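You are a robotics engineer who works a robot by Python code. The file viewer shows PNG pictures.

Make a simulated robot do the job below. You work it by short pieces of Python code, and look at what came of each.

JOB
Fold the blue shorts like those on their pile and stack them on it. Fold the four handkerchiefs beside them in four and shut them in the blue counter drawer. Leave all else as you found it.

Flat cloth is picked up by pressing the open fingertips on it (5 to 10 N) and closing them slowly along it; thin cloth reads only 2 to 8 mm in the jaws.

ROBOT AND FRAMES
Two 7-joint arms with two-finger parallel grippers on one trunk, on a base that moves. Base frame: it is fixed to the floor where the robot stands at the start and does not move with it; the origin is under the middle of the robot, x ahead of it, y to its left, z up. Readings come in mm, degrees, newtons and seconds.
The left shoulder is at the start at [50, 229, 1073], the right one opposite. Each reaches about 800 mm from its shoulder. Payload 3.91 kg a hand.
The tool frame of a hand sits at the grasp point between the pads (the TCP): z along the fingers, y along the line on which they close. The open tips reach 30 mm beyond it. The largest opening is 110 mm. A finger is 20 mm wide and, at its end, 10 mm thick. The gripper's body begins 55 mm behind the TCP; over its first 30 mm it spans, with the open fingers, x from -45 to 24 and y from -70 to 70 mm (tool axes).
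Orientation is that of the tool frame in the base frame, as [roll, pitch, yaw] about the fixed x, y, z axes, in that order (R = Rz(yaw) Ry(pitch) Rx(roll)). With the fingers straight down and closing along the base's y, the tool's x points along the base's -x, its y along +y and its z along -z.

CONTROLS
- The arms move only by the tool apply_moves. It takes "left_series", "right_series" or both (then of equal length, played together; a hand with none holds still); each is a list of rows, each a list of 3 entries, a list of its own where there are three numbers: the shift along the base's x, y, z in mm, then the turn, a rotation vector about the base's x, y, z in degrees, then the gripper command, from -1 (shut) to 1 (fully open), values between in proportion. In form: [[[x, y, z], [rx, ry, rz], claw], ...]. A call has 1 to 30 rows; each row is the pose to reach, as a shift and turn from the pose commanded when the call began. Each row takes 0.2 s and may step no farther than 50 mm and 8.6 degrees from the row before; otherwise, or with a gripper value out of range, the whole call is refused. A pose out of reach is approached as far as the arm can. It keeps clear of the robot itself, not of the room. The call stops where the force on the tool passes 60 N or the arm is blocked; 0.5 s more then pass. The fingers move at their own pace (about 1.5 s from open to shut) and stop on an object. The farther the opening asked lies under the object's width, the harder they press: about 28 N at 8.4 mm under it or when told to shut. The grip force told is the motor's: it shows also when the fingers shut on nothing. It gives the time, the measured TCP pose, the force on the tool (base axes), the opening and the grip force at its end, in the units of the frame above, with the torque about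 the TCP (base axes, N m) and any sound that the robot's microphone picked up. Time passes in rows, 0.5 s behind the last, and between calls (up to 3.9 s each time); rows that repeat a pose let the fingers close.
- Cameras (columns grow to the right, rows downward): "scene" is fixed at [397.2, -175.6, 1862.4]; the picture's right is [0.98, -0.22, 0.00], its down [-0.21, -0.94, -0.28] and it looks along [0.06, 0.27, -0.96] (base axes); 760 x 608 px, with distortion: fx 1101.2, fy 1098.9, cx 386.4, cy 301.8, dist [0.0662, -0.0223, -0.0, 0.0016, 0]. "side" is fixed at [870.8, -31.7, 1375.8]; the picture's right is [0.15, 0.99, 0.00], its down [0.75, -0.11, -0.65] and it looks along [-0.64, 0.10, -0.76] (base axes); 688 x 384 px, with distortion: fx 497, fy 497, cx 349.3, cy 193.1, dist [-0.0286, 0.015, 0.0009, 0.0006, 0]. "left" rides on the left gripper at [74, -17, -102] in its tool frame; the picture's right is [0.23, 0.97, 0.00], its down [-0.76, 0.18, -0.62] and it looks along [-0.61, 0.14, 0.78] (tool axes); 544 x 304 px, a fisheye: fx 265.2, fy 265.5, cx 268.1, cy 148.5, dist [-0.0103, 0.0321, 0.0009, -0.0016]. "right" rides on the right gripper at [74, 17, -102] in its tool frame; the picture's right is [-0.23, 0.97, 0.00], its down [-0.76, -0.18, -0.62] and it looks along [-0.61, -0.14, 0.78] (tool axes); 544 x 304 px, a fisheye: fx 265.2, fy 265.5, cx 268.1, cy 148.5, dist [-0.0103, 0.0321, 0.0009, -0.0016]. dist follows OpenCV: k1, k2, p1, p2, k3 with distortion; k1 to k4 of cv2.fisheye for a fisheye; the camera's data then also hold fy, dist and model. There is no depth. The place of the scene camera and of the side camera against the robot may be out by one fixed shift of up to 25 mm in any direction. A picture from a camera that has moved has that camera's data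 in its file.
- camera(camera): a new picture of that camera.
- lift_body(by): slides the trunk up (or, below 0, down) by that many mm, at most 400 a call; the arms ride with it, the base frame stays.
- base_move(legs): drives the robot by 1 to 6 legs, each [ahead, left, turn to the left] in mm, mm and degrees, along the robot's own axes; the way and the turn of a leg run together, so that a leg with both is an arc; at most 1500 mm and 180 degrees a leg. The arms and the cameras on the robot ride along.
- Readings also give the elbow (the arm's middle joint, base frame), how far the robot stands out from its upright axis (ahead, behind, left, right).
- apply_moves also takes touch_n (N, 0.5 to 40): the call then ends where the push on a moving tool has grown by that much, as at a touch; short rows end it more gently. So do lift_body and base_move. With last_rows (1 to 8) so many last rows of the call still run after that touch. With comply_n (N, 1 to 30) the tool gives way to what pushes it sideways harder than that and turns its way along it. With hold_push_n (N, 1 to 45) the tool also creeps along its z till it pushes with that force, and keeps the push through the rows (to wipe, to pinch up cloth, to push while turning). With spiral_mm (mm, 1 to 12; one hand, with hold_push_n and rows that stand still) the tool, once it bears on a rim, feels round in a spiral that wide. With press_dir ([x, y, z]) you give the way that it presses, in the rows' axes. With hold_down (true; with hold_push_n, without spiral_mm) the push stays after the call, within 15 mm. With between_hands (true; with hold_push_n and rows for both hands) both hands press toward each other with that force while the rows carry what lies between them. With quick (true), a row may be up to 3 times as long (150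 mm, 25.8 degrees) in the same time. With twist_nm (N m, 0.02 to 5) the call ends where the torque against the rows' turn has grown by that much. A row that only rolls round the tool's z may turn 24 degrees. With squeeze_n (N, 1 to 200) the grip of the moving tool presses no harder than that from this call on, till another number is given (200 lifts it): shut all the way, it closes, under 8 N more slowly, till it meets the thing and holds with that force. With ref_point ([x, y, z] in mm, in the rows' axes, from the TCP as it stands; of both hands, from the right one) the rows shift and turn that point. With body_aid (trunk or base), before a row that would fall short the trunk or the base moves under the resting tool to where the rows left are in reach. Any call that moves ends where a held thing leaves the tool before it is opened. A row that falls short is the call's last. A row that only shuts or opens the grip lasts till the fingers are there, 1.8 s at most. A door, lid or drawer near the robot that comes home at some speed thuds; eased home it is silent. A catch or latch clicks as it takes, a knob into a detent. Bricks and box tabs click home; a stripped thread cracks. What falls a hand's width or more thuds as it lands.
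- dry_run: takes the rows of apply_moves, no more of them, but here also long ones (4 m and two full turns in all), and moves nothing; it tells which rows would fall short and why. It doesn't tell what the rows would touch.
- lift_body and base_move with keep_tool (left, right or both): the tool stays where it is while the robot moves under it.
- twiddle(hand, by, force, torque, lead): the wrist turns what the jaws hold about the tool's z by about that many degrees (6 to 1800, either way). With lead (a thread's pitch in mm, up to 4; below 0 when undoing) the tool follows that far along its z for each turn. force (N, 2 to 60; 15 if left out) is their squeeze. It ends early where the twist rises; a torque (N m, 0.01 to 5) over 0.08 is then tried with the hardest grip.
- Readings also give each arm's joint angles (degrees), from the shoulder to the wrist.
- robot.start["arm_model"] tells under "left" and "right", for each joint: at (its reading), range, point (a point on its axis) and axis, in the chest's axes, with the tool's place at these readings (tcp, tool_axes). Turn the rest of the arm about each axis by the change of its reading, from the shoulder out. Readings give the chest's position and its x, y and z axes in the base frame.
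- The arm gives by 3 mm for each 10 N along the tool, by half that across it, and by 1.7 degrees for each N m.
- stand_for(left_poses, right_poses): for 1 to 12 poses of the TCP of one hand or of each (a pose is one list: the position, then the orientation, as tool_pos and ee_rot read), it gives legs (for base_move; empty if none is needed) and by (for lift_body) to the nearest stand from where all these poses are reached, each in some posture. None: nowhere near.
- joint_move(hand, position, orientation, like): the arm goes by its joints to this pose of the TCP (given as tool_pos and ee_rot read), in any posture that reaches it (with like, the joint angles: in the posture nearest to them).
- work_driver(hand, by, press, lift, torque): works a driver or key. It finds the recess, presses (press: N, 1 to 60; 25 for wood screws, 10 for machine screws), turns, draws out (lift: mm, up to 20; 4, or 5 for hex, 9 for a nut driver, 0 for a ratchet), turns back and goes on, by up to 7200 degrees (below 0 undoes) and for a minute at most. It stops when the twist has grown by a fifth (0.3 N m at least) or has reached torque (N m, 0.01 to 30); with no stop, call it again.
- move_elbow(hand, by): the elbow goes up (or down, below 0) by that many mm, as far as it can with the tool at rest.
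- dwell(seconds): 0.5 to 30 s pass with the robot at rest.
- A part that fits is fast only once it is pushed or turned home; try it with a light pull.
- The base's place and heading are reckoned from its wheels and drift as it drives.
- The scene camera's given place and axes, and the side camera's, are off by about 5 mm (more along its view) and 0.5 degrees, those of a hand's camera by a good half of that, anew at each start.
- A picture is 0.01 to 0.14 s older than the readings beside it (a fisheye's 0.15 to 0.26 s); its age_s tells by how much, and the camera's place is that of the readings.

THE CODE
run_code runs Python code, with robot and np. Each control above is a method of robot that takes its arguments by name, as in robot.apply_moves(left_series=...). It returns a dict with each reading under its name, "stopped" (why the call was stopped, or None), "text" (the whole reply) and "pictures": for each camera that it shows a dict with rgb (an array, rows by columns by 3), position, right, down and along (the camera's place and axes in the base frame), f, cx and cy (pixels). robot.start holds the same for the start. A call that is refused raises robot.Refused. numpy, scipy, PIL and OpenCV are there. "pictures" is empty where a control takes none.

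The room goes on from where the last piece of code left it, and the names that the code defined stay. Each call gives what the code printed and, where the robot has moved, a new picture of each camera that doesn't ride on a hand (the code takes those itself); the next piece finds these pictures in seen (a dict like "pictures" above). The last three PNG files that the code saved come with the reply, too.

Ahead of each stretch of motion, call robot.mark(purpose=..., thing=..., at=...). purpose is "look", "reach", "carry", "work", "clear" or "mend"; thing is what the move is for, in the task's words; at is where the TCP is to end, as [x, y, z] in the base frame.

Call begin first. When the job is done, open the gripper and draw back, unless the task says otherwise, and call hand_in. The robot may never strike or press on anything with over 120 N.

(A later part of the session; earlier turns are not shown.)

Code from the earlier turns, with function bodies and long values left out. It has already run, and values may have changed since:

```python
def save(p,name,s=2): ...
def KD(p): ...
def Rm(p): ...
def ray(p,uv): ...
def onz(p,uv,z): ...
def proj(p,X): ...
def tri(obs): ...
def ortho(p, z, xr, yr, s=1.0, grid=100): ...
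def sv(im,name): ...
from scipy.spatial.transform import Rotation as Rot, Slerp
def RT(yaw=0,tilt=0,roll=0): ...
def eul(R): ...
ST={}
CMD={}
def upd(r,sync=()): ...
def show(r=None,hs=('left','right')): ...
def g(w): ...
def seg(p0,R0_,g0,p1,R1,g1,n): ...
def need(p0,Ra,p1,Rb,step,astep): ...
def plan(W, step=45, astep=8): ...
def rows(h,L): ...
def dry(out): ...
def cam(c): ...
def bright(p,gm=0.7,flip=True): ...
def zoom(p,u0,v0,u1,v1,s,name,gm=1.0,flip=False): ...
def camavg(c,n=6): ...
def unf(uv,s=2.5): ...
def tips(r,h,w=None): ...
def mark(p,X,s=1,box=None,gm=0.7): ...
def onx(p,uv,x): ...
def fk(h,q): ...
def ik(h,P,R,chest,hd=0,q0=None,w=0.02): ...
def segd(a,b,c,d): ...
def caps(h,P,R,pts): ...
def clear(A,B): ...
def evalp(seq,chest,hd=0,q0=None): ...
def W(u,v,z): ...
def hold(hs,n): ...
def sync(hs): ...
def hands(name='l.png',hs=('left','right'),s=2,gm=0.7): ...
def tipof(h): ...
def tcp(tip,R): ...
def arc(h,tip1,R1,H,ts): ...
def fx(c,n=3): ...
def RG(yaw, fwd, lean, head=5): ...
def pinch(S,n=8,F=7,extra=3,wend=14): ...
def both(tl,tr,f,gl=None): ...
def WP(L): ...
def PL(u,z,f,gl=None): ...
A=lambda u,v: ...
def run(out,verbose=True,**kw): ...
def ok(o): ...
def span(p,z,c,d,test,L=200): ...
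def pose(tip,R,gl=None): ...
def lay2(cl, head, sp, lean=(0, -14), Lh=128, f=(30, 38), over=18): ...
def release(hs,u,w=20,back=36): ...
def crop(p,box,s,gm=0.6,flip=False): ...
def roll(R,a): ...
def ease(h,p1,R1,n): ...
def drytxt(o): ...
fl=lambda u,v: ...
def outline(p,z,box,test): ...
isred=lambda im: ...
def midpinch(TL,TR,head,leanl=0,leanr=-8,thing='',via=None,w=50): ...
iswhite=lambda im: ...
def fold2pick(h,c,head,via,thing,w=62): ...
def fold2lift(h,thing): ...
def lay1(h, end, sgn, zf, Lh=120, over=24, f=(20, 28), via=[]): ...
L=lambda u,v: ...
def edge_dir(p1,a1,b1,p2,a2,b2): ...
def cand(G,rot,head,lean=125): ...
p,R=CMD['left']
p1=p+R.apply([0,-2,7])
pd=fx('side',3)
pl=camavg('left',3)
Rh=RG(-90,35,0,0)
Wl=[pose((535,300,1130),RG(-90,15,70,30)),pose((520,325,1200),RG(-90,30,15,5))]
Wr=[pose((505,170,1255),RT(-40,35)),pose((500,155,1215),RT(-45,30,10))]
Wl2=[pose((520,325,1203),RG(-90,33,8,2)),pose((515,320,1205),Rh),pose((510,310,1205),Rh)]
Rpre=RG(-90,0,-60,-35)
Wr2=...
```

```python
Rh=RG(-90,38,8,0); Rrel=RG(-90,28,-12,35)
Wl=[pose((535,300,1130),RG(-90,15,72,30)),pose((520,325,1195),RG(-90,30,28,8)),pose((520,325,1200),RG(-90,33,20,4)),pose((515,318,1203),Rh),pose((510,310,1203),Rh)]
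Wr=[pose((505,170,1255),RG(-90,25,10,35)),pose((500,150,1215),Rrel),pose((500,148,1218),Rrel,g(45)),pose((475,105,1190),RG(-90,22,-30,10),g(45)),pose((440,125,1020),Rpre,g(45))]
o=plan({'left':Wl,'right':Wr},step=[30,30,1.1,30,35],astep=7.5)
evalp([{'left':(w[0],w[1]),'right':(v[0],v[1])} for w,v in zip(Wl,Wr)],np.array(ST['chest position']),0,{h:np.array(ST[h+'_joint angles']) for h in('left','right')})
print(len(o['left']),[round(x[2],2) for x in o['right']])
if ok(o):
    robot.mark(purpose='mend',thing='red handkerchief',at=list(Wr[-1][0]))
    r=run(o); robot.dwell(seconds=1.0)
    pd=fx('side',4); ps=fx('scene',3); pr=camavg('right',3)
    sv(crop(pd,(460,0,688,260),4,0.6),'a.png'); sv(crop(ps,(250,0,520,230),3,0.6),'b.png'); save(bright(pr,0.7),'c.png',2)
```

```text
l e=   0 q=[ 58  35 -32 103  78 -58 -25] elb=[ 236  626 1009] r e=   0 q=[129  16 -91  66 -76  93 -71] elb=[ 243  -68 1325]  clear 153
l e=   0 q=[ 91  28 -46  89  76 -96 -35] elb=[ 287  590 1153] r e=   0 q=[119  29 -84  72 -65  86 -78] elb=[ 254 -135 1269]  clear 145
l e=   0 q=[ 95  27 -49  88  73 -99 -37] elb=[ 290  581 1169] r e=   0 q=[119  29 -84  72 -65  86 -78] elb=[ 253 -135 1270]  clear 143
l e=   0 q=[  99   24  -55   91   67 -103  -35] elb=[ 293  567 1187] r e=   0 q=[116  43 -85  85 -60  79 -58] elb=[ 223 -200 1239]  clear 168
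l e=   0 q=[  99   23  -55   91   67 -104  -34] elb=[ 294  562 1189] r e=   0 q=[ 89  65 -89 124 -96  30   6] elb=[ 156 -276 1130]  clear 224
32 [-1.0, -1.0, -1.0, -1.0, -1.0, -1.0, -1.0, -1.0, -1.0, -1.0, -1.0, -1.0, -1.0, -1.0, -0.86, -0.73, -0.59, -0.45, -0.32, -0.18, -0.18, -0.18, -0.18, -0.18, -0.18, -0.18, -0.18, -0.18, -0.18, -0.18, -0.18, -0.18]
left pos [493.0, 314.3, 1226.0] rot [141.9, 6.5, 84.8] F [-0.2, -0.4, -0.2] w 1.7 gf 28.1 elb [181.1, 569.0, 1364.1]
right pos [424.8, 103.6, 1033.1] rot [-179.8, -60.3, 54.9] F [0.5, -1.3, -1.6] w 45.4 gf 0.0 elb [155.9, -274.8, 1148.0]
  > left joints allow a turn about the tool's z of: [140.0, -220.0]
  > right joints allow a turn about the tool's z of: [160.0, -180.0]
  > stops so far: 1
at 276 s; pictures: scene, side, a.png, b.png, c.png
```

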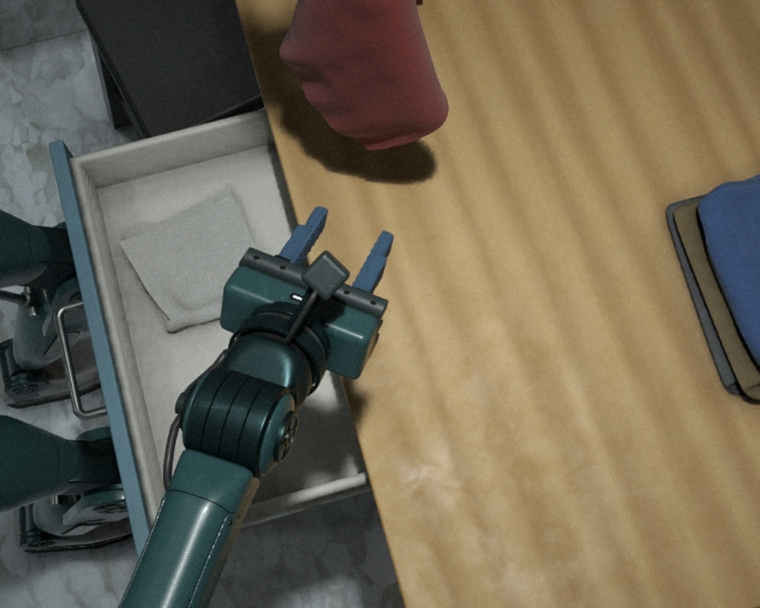

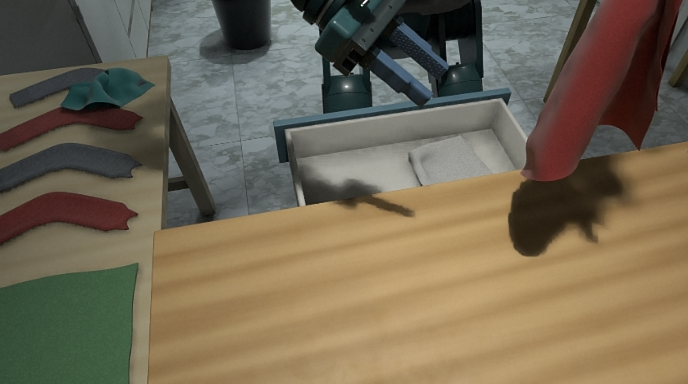

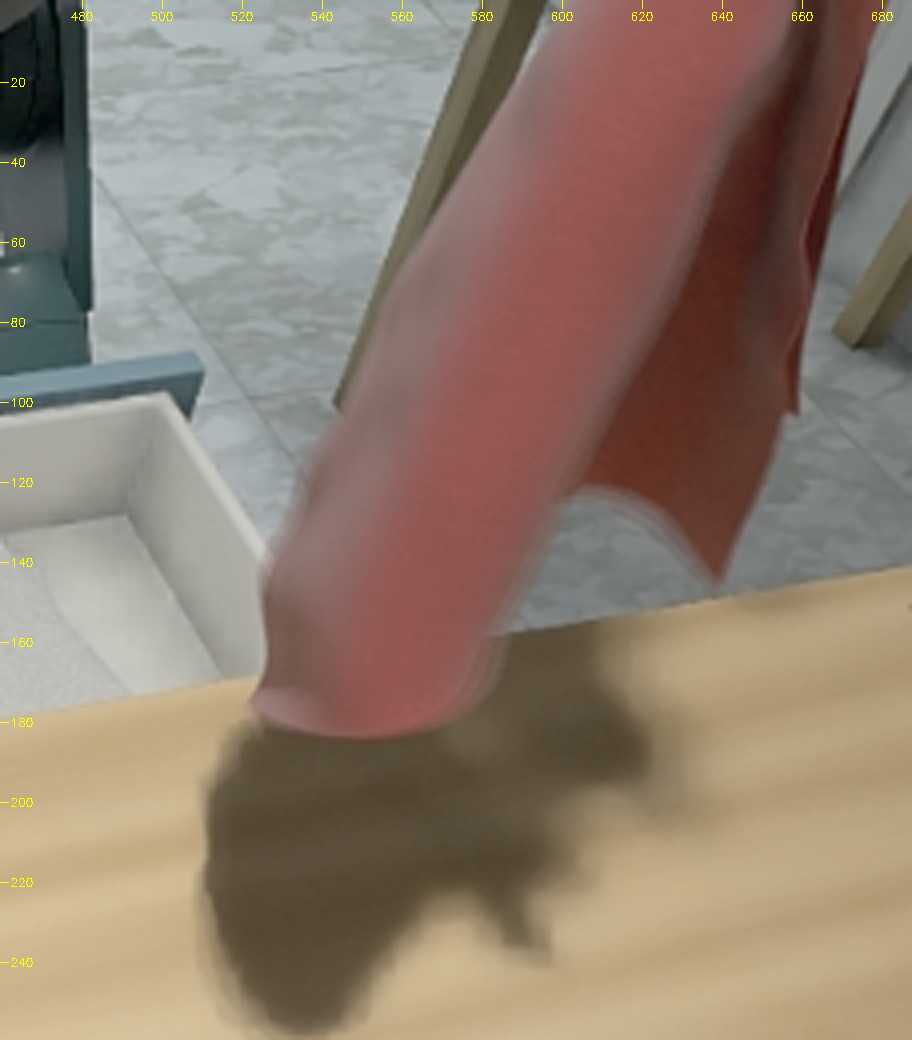

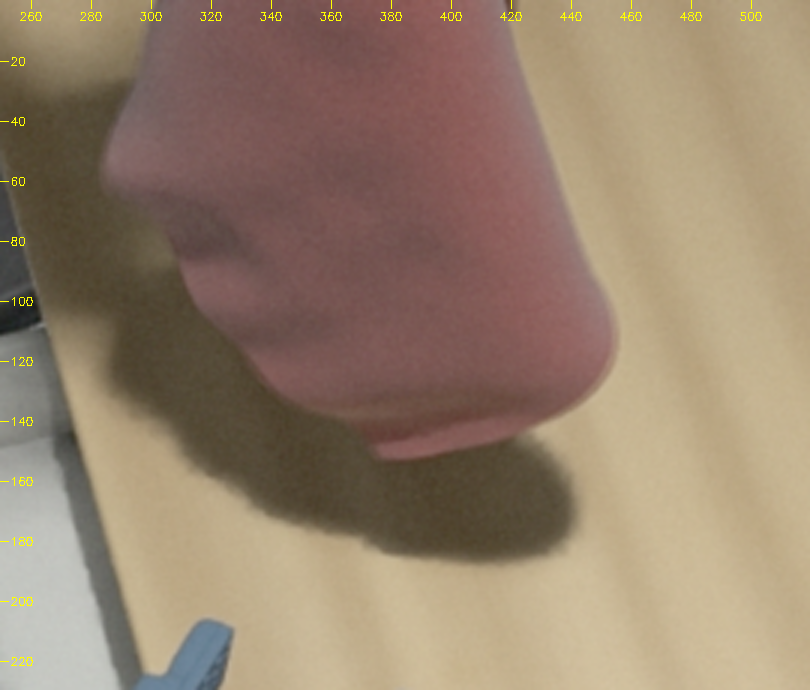

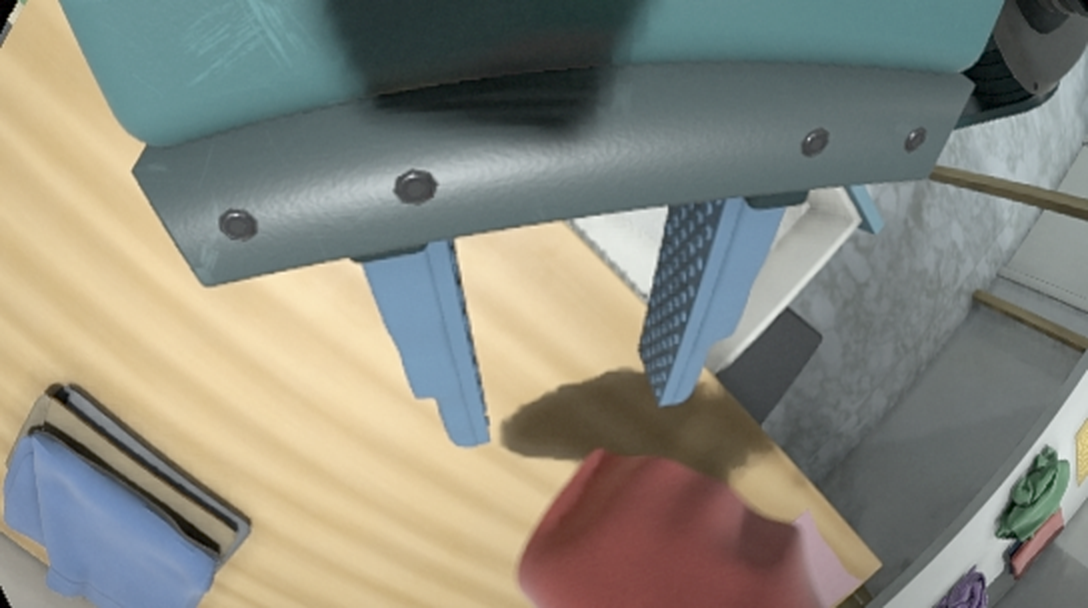

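```python
robot.dwell(seconds=2.0)
pd=fx('side',3); pl=camavg('left',3); ps=fx('scene',2)
sv(crop(pd,(500,0,688,240),4,0.6),'a.png'); sv(crop(pl,(100,80,480,304),3,0.6,True),'c.png')
```

```text
at 281 s; pictures: scene, side, a.png, c.png
```

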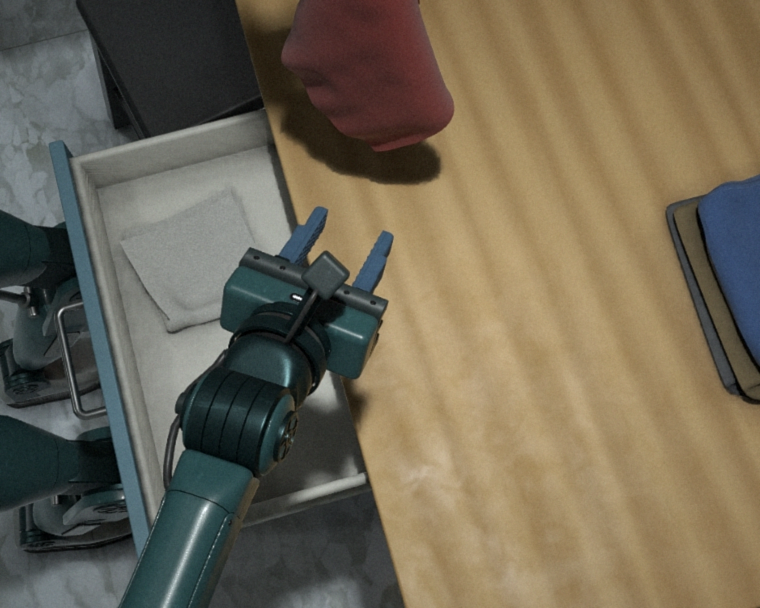

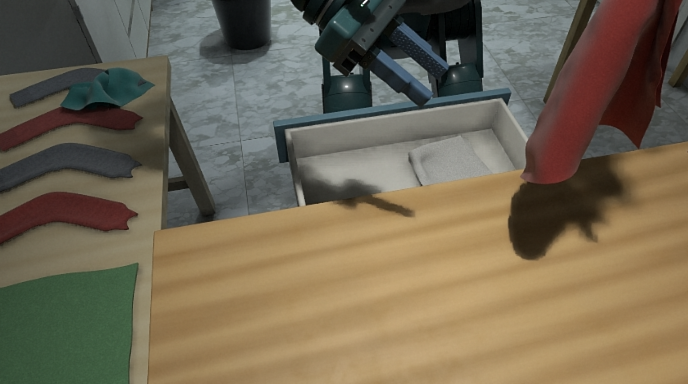

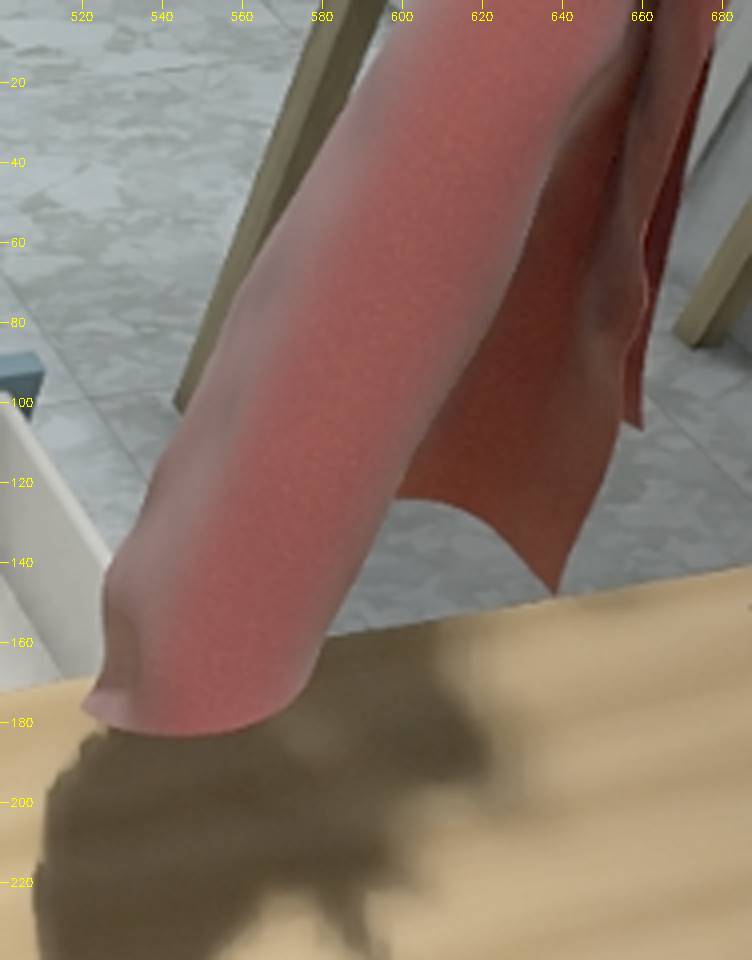

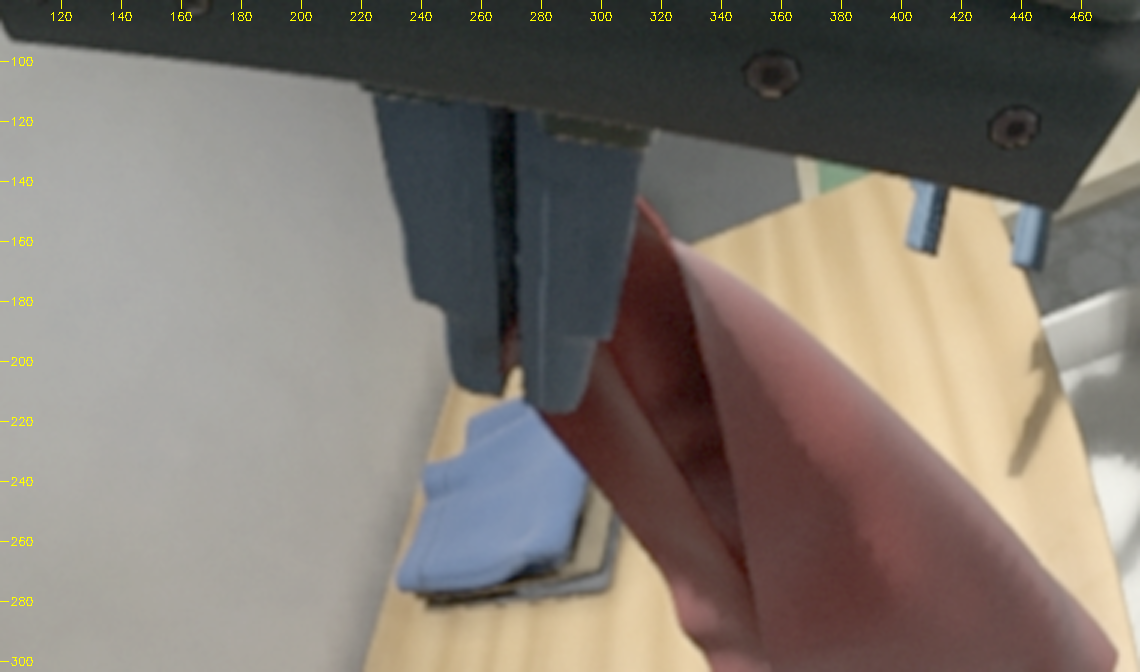

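```python
def onsphere(p,uv,c,rad):
    d=ray(p,uv)[0];o=np.array(p['position']);b=d@(c-o);q=b*b-((c-o)@(c-o)-rad*rad);return [(o+d*(b+s*np.sqrt(max(q,0)))).round(0) for s in(-1,1)]
Bc=CMD['left'][0]+CMD['left'][1].apply([0,0,20]); print(Bc)
print(onsphere(pd,(638.5,148),Bc,238),onsphere(pd,(660,107),Bc,225),onsphere(pd,(520,176),Bc,345))
print(ST['left_joint angles'])
Rh2=RG(-90,4,0,145)
Wl=[pose((490,300,1185),RG(-90,16,0,60)),pose((468,290,1165),Rh2)]
o=plan({'left':Wl},step=30,astep=6.5); print(len(o['left']),drytxt(o))
evalp([{'left':(w[0],w[1]),'right':CMD['right']} for w in Wl],np.array(ST['chest position']),0,{h:np.array(ST[h+'_joint angles']) for h in('left','right')})
```

```text
[ 503.903301    311.39173101 1210.80341887]
[array([ 684.,  168., 1150.]), array([530., 339., 976.])] [array([ 678.,  173., 1177.]), array([489., 378., 997.])] [array([ 737.,   57., 1201.]), array([465., 253., 873.])]
[145.2, 24.7, -121.2, 91.0, 111.8, -60.0, -33.9]
25 every row is in reach
l e=   0 q=[ 137   -1 -127   53  132  -98    9] elb=[ 228  434 1351] r e=   0 q=[ 98  65 -99 124 -95  26   7] elb=[ 156 -275 1149]  clear 162
l e=   0 q=[ 139   -2 -140   53  156  -96   87] elb=[ 223  434 1356] r e=   0 q=[ 98  65 -99 124 -95  26   7] elb=[ 156 -275 1149]  clear 171
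at 281 s; pictures: scene, side
```

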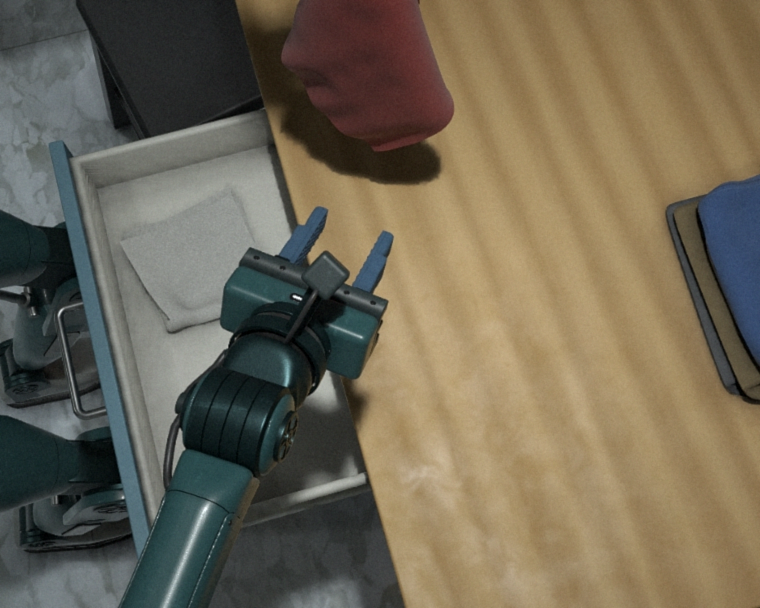

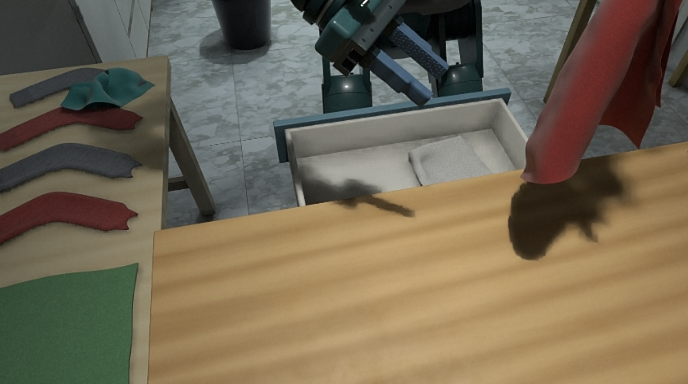

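```python
Wl=[pose((492,300,1187),RG(-90,16,0,60)),pose((478,285,1170),Rh2)]
o=plan({'left':Wl},step=30,astep=7.5)
if ok(o):
    robot.mark(purpose='mend',thing='red handkerchief',at=list(Wl[-1][0]))
    r=run(o); robot.dwell(seconds=2.0)
    pd=fx('side',3); ps=fx('scene',3); pr=camavg('right',3)
    sv(crop(pd,(460,0,688,240),4,0.6),'a.png'); sv(crop(ps,(250,0,520,230),3,0.6),'b.png'); sv(crop(pr,(180,130,440,304),4,0.6,True),'c.png')
```

```text
left pos [481.0, 284.1, 1199.3] rot [176.0, -0.2, -124.9] F [-0.1, 0.1, 0.1] w 1.7 gf 28.0 elb [250.0, 445.1, 1327.0]
  > left joints allow a turn about the tool's z of: [270.0, -90.0]
  > stops so far: 1
at 288 s; pictures: scene, side, a.png, b.png, c.png
```

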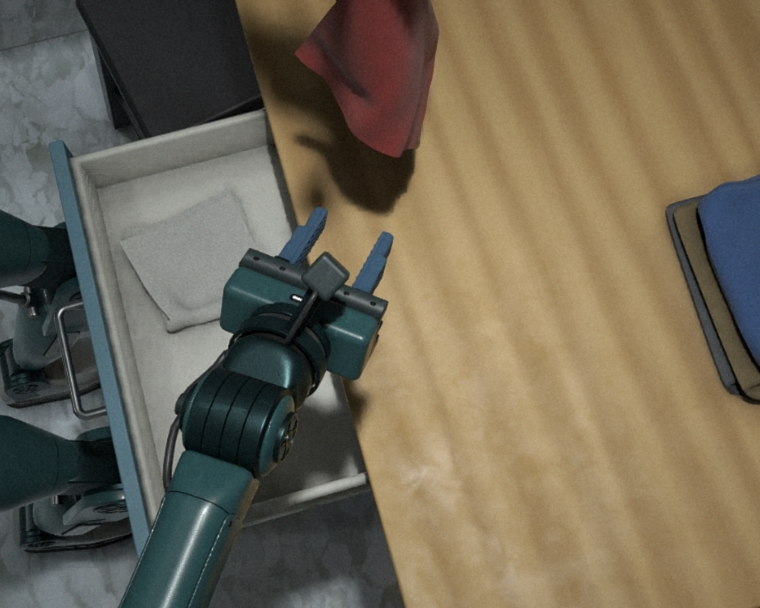

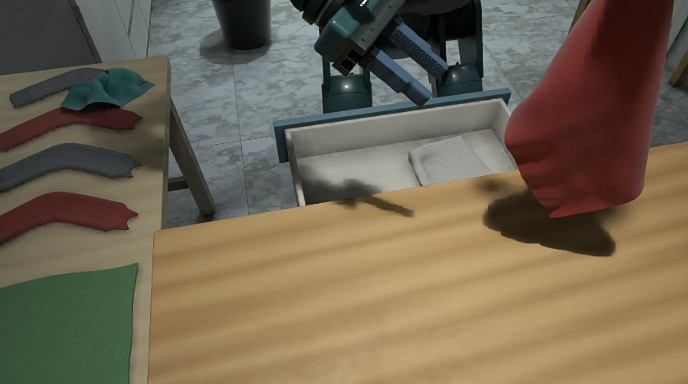

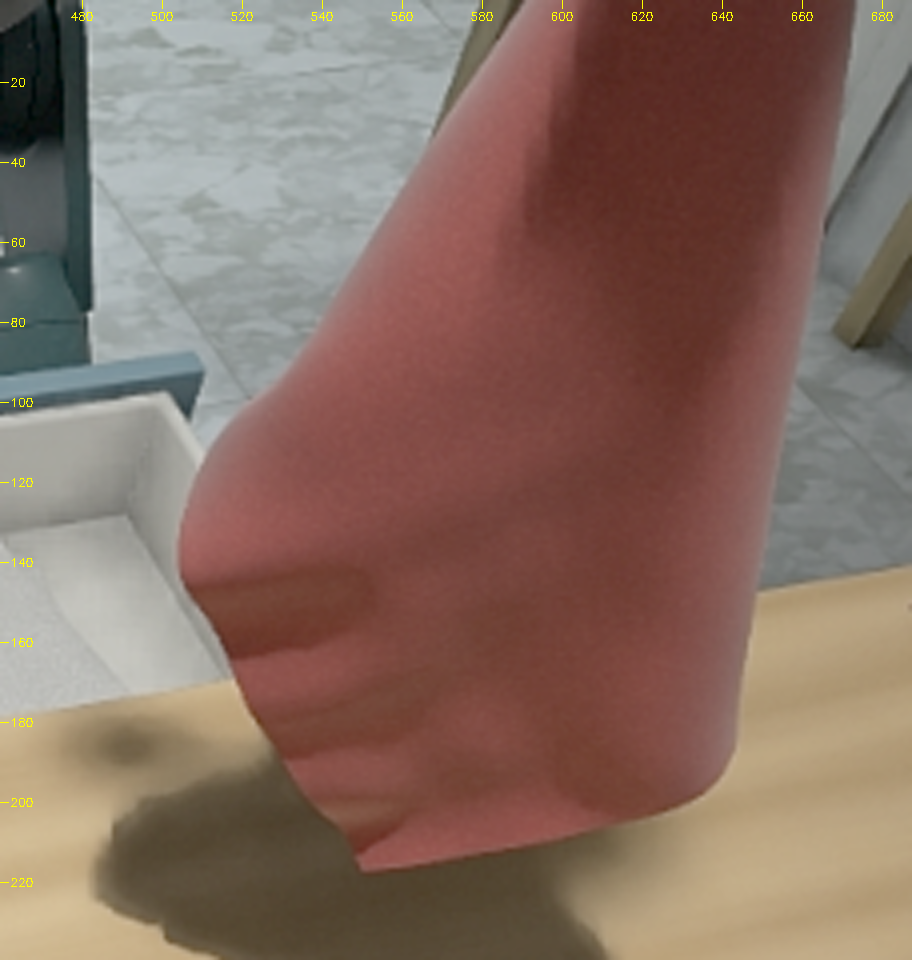

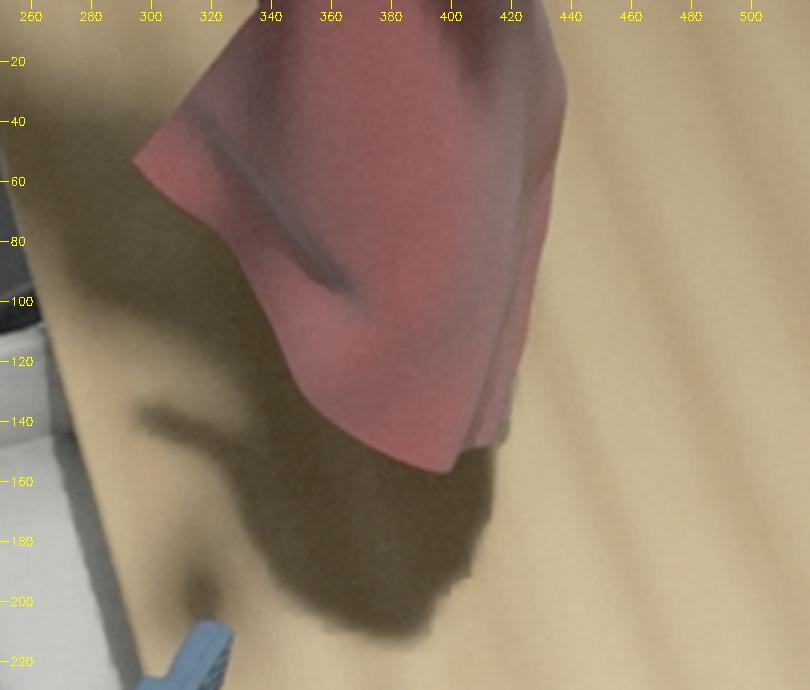

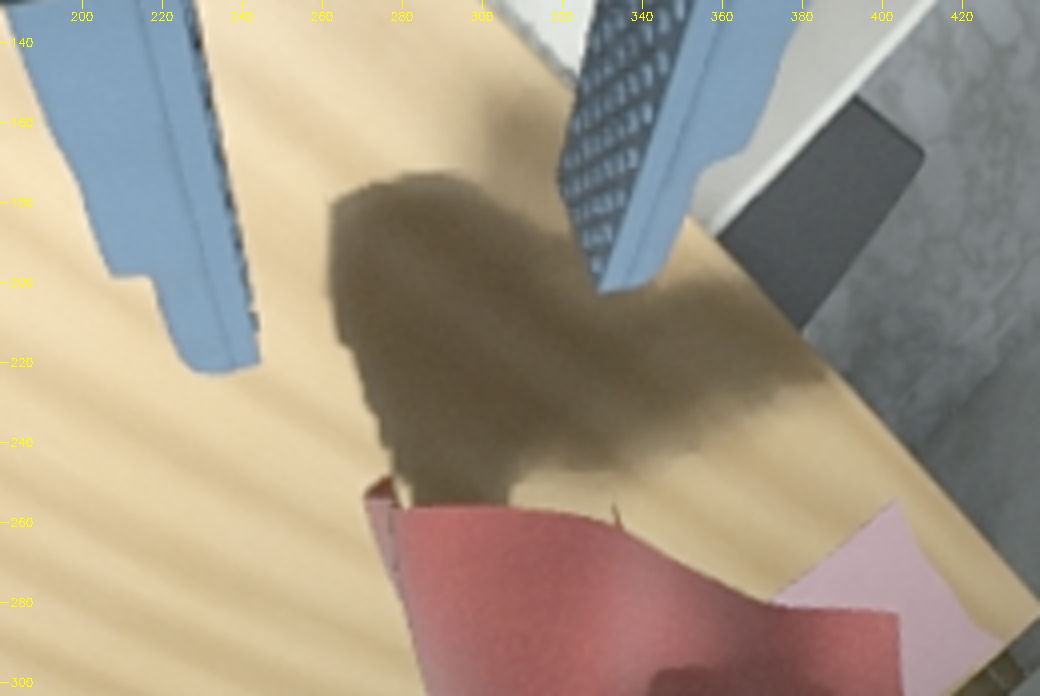

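```python
print('A',tri([(ps,(294,53)),(pr,fl(404,283))]))
print('k1',tri([(ps,(324,78)),(pr,fl(370,279))]))
print('k2',tri([(ps,(350,130)),(pr,fl(332,261))]))
print('k3',tri([(ps,(398,157)),(pr,fl(279,257)),(pd,(506,145))]))
print('low',tri([(pr,fl(277,249)),(pd,(550,217))]))
print('E1',edge_dir(ps,(294,53),(325,12),pr,fl(404,283),fl(405,303)))
print(ST['left_joint angles'], tipof('left'))
```

```text
A (array([ 421.9,  284.5, 1026.6]), [0.9, 0.9])
k1 (array([ 442.8,  265.3, 1010.3]), [0.5, 0.5])
k2 (array([ 454. ,  217.4, 1003.3]), [1.0, 1.0])
k3 (array([492.8, 201.5, 967.9]), [2.1, 4.8, 2.9])
low (array([530.5, 273.2, 868.6]), [5.0, 5.0])
E1 (array([0.52, 0.04, 0.85]), 25)
[130.7, 1.1, -122.8, 46.6, 139.7, -103.1, 92.4] [ 478.  285. 1170.]
at 288 s; pictures: none, as the robot has not moved
```

```python
pl=camavg('left',3); save(bright(pl,0.6),'c.png',2); print(fl(*proj(pl,np.array([[422,285,1027.]]))[0]))
sv(crop(ps,(230,0,480,120),4,0.5),'b.png')
```

```text
(np.float64(232.98327122550836), np.float64(281.31951073517064))
at 288 s; pictures: c.png, b.png
```

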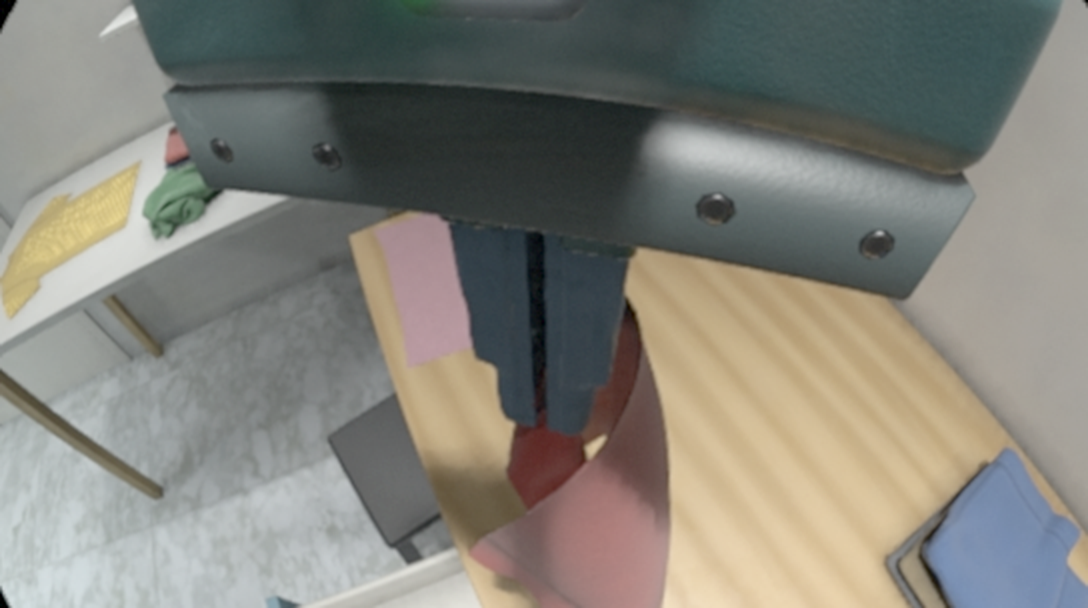

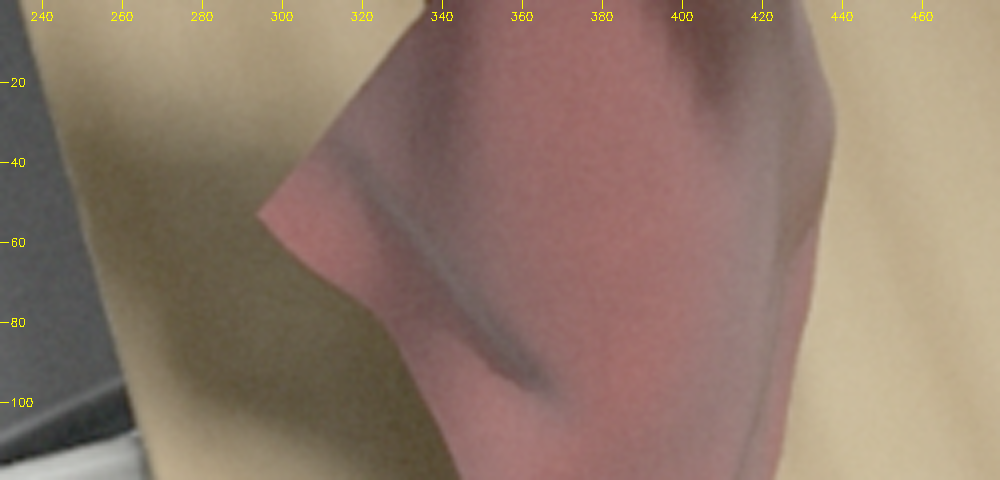

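```python
rot=70; Rz=Rot.from_euler('z',rot,degrees=True); T0=tipof('left'); T1=np.array([490,275,1165.])
An=T1+Rz.apply(np.array([423,284.5,1027.])-T0); bis=Rz.apply([0.87,-0.41,0.27]); print(An,bis)
Rg=roll(RG(-90,0,-76,-44),0); 
# closing line tipped 12 deg toward the wing's normal
best=max((-12,12),key=lambda a: abs(roll(Rg,a).apply([0,1,0])@Rz.apply([-0.48,-0.8,0.33]))); Rg=roll(Rg,best); d=Rg.apply([0,0,1]); print(d,Rg.apply([0,1,0]),Rz.apply([-0.48,-0.8,0.33]))
Wl=[pose(T1,Rz*CMD['left'][1])]; Wr=[pose(An-d*60,Rg,g(42))]
o=plan({'left':Wl,'right':Wr},step=30,astep=6.5)
print(drytxt(plan({'left':Wl*2,'right':Wr+[pose(An+d*25,Rg)]},step=30,astep=6.5)))
evalp([{'left':Wl[0][:2],'right':w[:2]} for w in Wr+[pose(An+d*25,Rg)]],np.array(ST['chest position']),0,{h:np.array(ST[h+'_joint angles']) for h in('left','right')})
if ok(o):
    robot.mark(purpose='mend',thing='red handkerchief',at=list(An))
    r=run(o); robot.dwell(seconds=2.0)
    pd=fx('side',3); ps=fx('scene',3); pr=camavg('right',3); pl=camavg('left',2)
    print(proj(pd,An[None]),proj(ps,An[None]),fl(*proj(pr,An[None])[0]))
    sv(crop(pd,(440,0,688,240),4,0.6),'a.png'); sv(crop(ps,(250,0,520,230),3,0.6),'b.png'); sv(crop(pr,(180,130,440,304),4,0.6,True),'c.png')
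```

```text
[ 471.65873843  223.14589579 1022.        ] [0.6828315  0.67730432 0.27      ]
[ 0.67402405  0.69797233 -0.2419219 ] [ 0.7385607  -0.64329678  0.20173583] [ 0.58758443 -0.72466857  0.33      ]
every row is in reach
l e=   0 q=[ 132   -2 -133   44  152  -99  158] elb=[ 246  431 1330] r e=   0 q=[  64   57  -71  133 -154   34   42] elb=[ 178 -252 1058]  clear 142
l e=   0 q=[ 132   -2 -133   44  152  -99  158] elb=[ 246  431 1330] r e=   0 q=[  65   41  -74  118 -158   34   40] elb=[ 234 -192 1034]  clear 108
left pos [492.7, 276.6, 1194.1] rot [176.2, 0.1, -54.9] F [-0.3, 0.0, 0.0] w 1.7 gf 27.8 elb [257.8, 443.0, 1317.0]
right pos [411.2, 160.0, 1042.5] rot [140.7, -71.9, 86.8] F [0.2, -1.1, -1.9] w 42.3 gf 0.0 elb [180.1, -255.0, 1078.2]
  > left joints allow a turn about the tool's z of: [340.0, -20.0]
  > right joints allow a turn about the tool's z of: [200.0, -230.0]
  > stops so far: 1
[[531.58032219  91.67576706]] [[367.47198143 109.45801213]] (np.float64(274.3295082601203), np.float64(234.02205144659618))
at 292 s; pictures: scene, side, a.png, b.png, c.png
```

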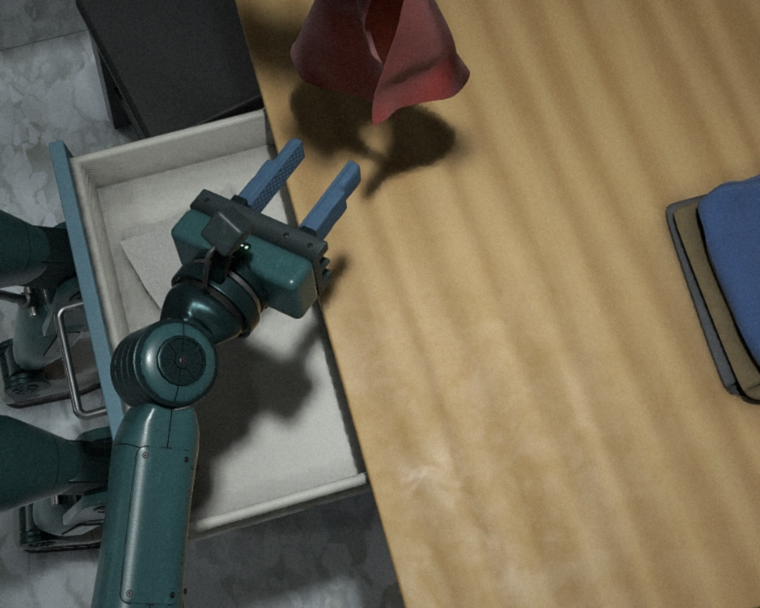

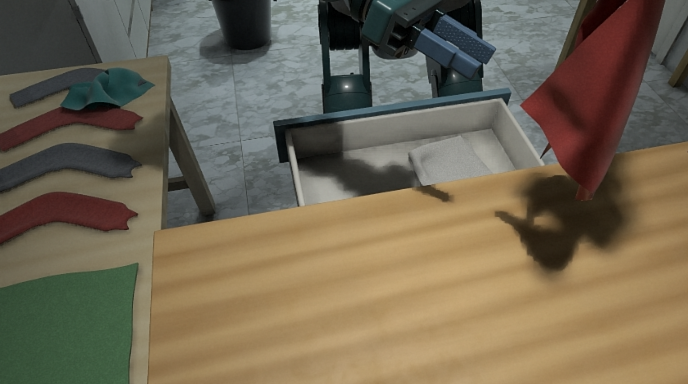

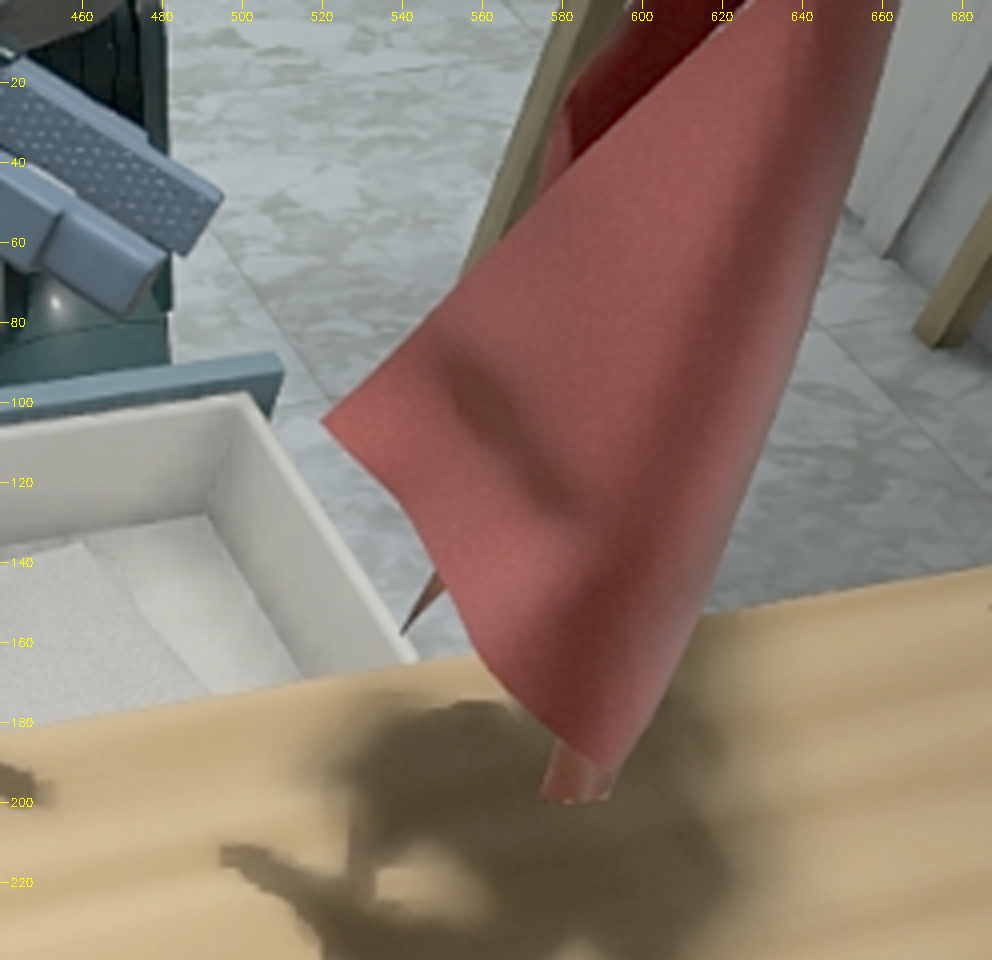

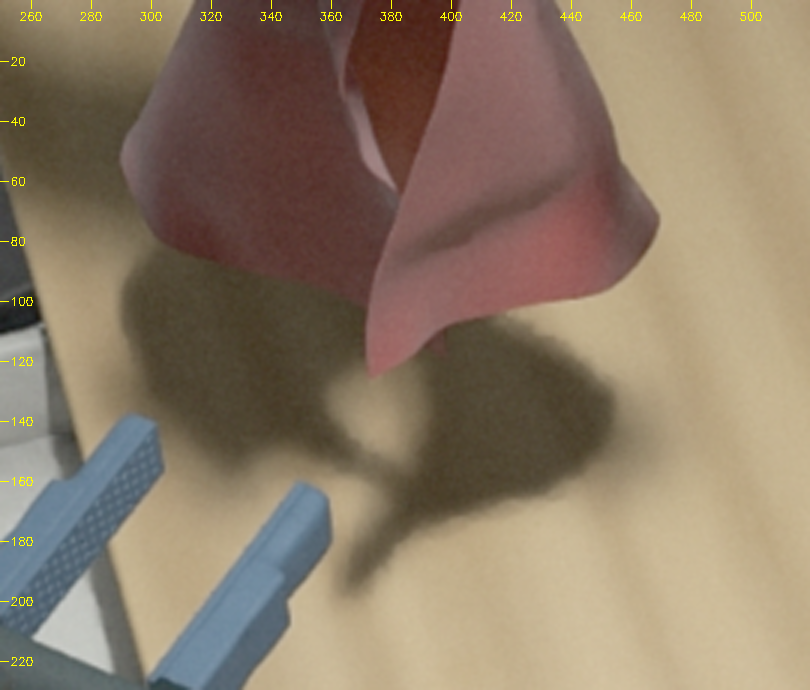

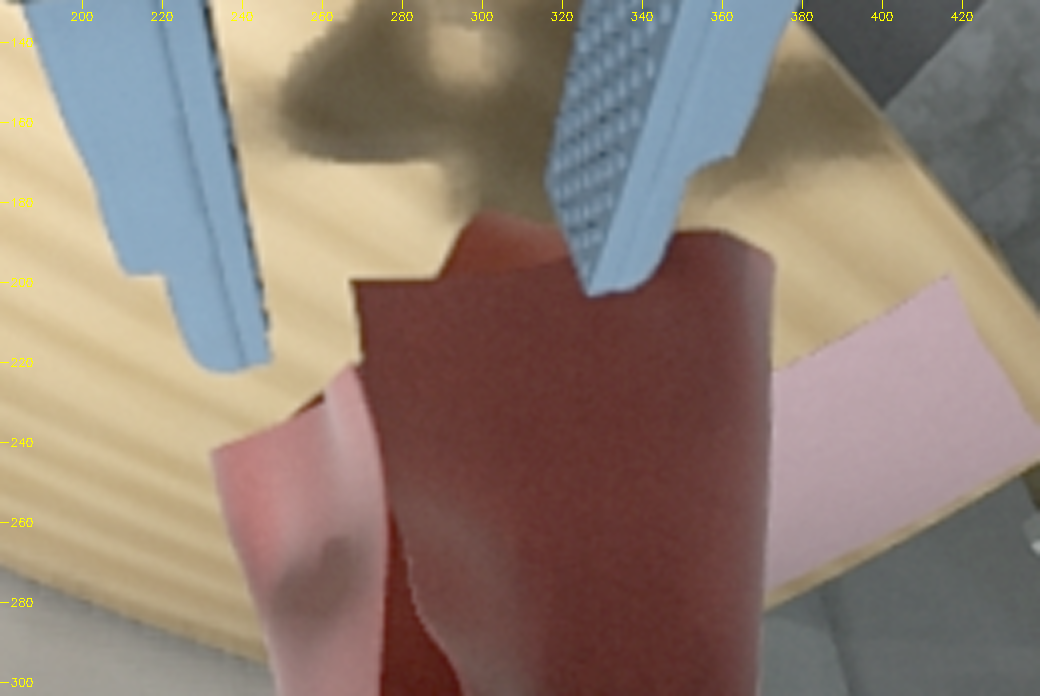

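```python
A,e=tri([(pd,(520,105)),(ps,(373,126)),(pr,fl(267.5,220))]); print(A,e,tri([(pd,(520,105)),(ps,(373,126))]))
p,R=CMD['right']; print(R.inv().apply(A-p).round(1))
print('fingertips pred',[proj(pd,(p+R.apply([0,s*26,30]))[None]).round(0) for s in(1,-1)],[proj(ps,(p+R.apply([0,s*26,30]))[None]).round(0) for s in(1,-1)])
print('E1',edge_dir(pd,(520,105),(553,72),ps,(373,126),(376,88)),'other',edge_dir(pd,(520,105),(540,125),ps,(373,126),(397,108)))
d=R.apply([0,0,1]); Tg=A+d*25+R.apply([3,0,0])
r=run(plan({'right':[pose(A-d*25+R.apply([2,0,0]),R,g(38)),pose(Tg,R,g(34))]},step=[18,14]))
pd=fx('side',2); pr=camavg('right',2)
sv(crop(pd,(440,0,688,240),4,0.6),'a.png'); sv(crop(pr,(180,100,440,304),4,0.6,True),'c.png')
```

```text
[ 473.9  214.9 1008.2] [2.5, 0.9, 3.3] (array([ 474.1,  213.8, 1006.8]), [0.8, 0.8])
[-15.7   4.2  89.1]
fingertips pred [array([[477.,  70.]]), array([[493.,  55.]])] [array([[357., 170.]]), array([[302., 147.]])]
E1 (array([0.16, 0.37, 0.91]), 58) other (array([ 0.78,  0.53, -0.33]), 26)
right pos [470.9, 212.4, 1010.1] rot [141.0, -71.8, 86.7] F [0.3, -1.4, -1.6] w 35.0 gf 0.1 elb [222.9, -192.9, 1013.0]
  > right joints allow a turn about the tool's z of: [200.0, -220.0]
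  > stops so far: 1
at 294 s; pictures: scene, side, a.png, c.png
```

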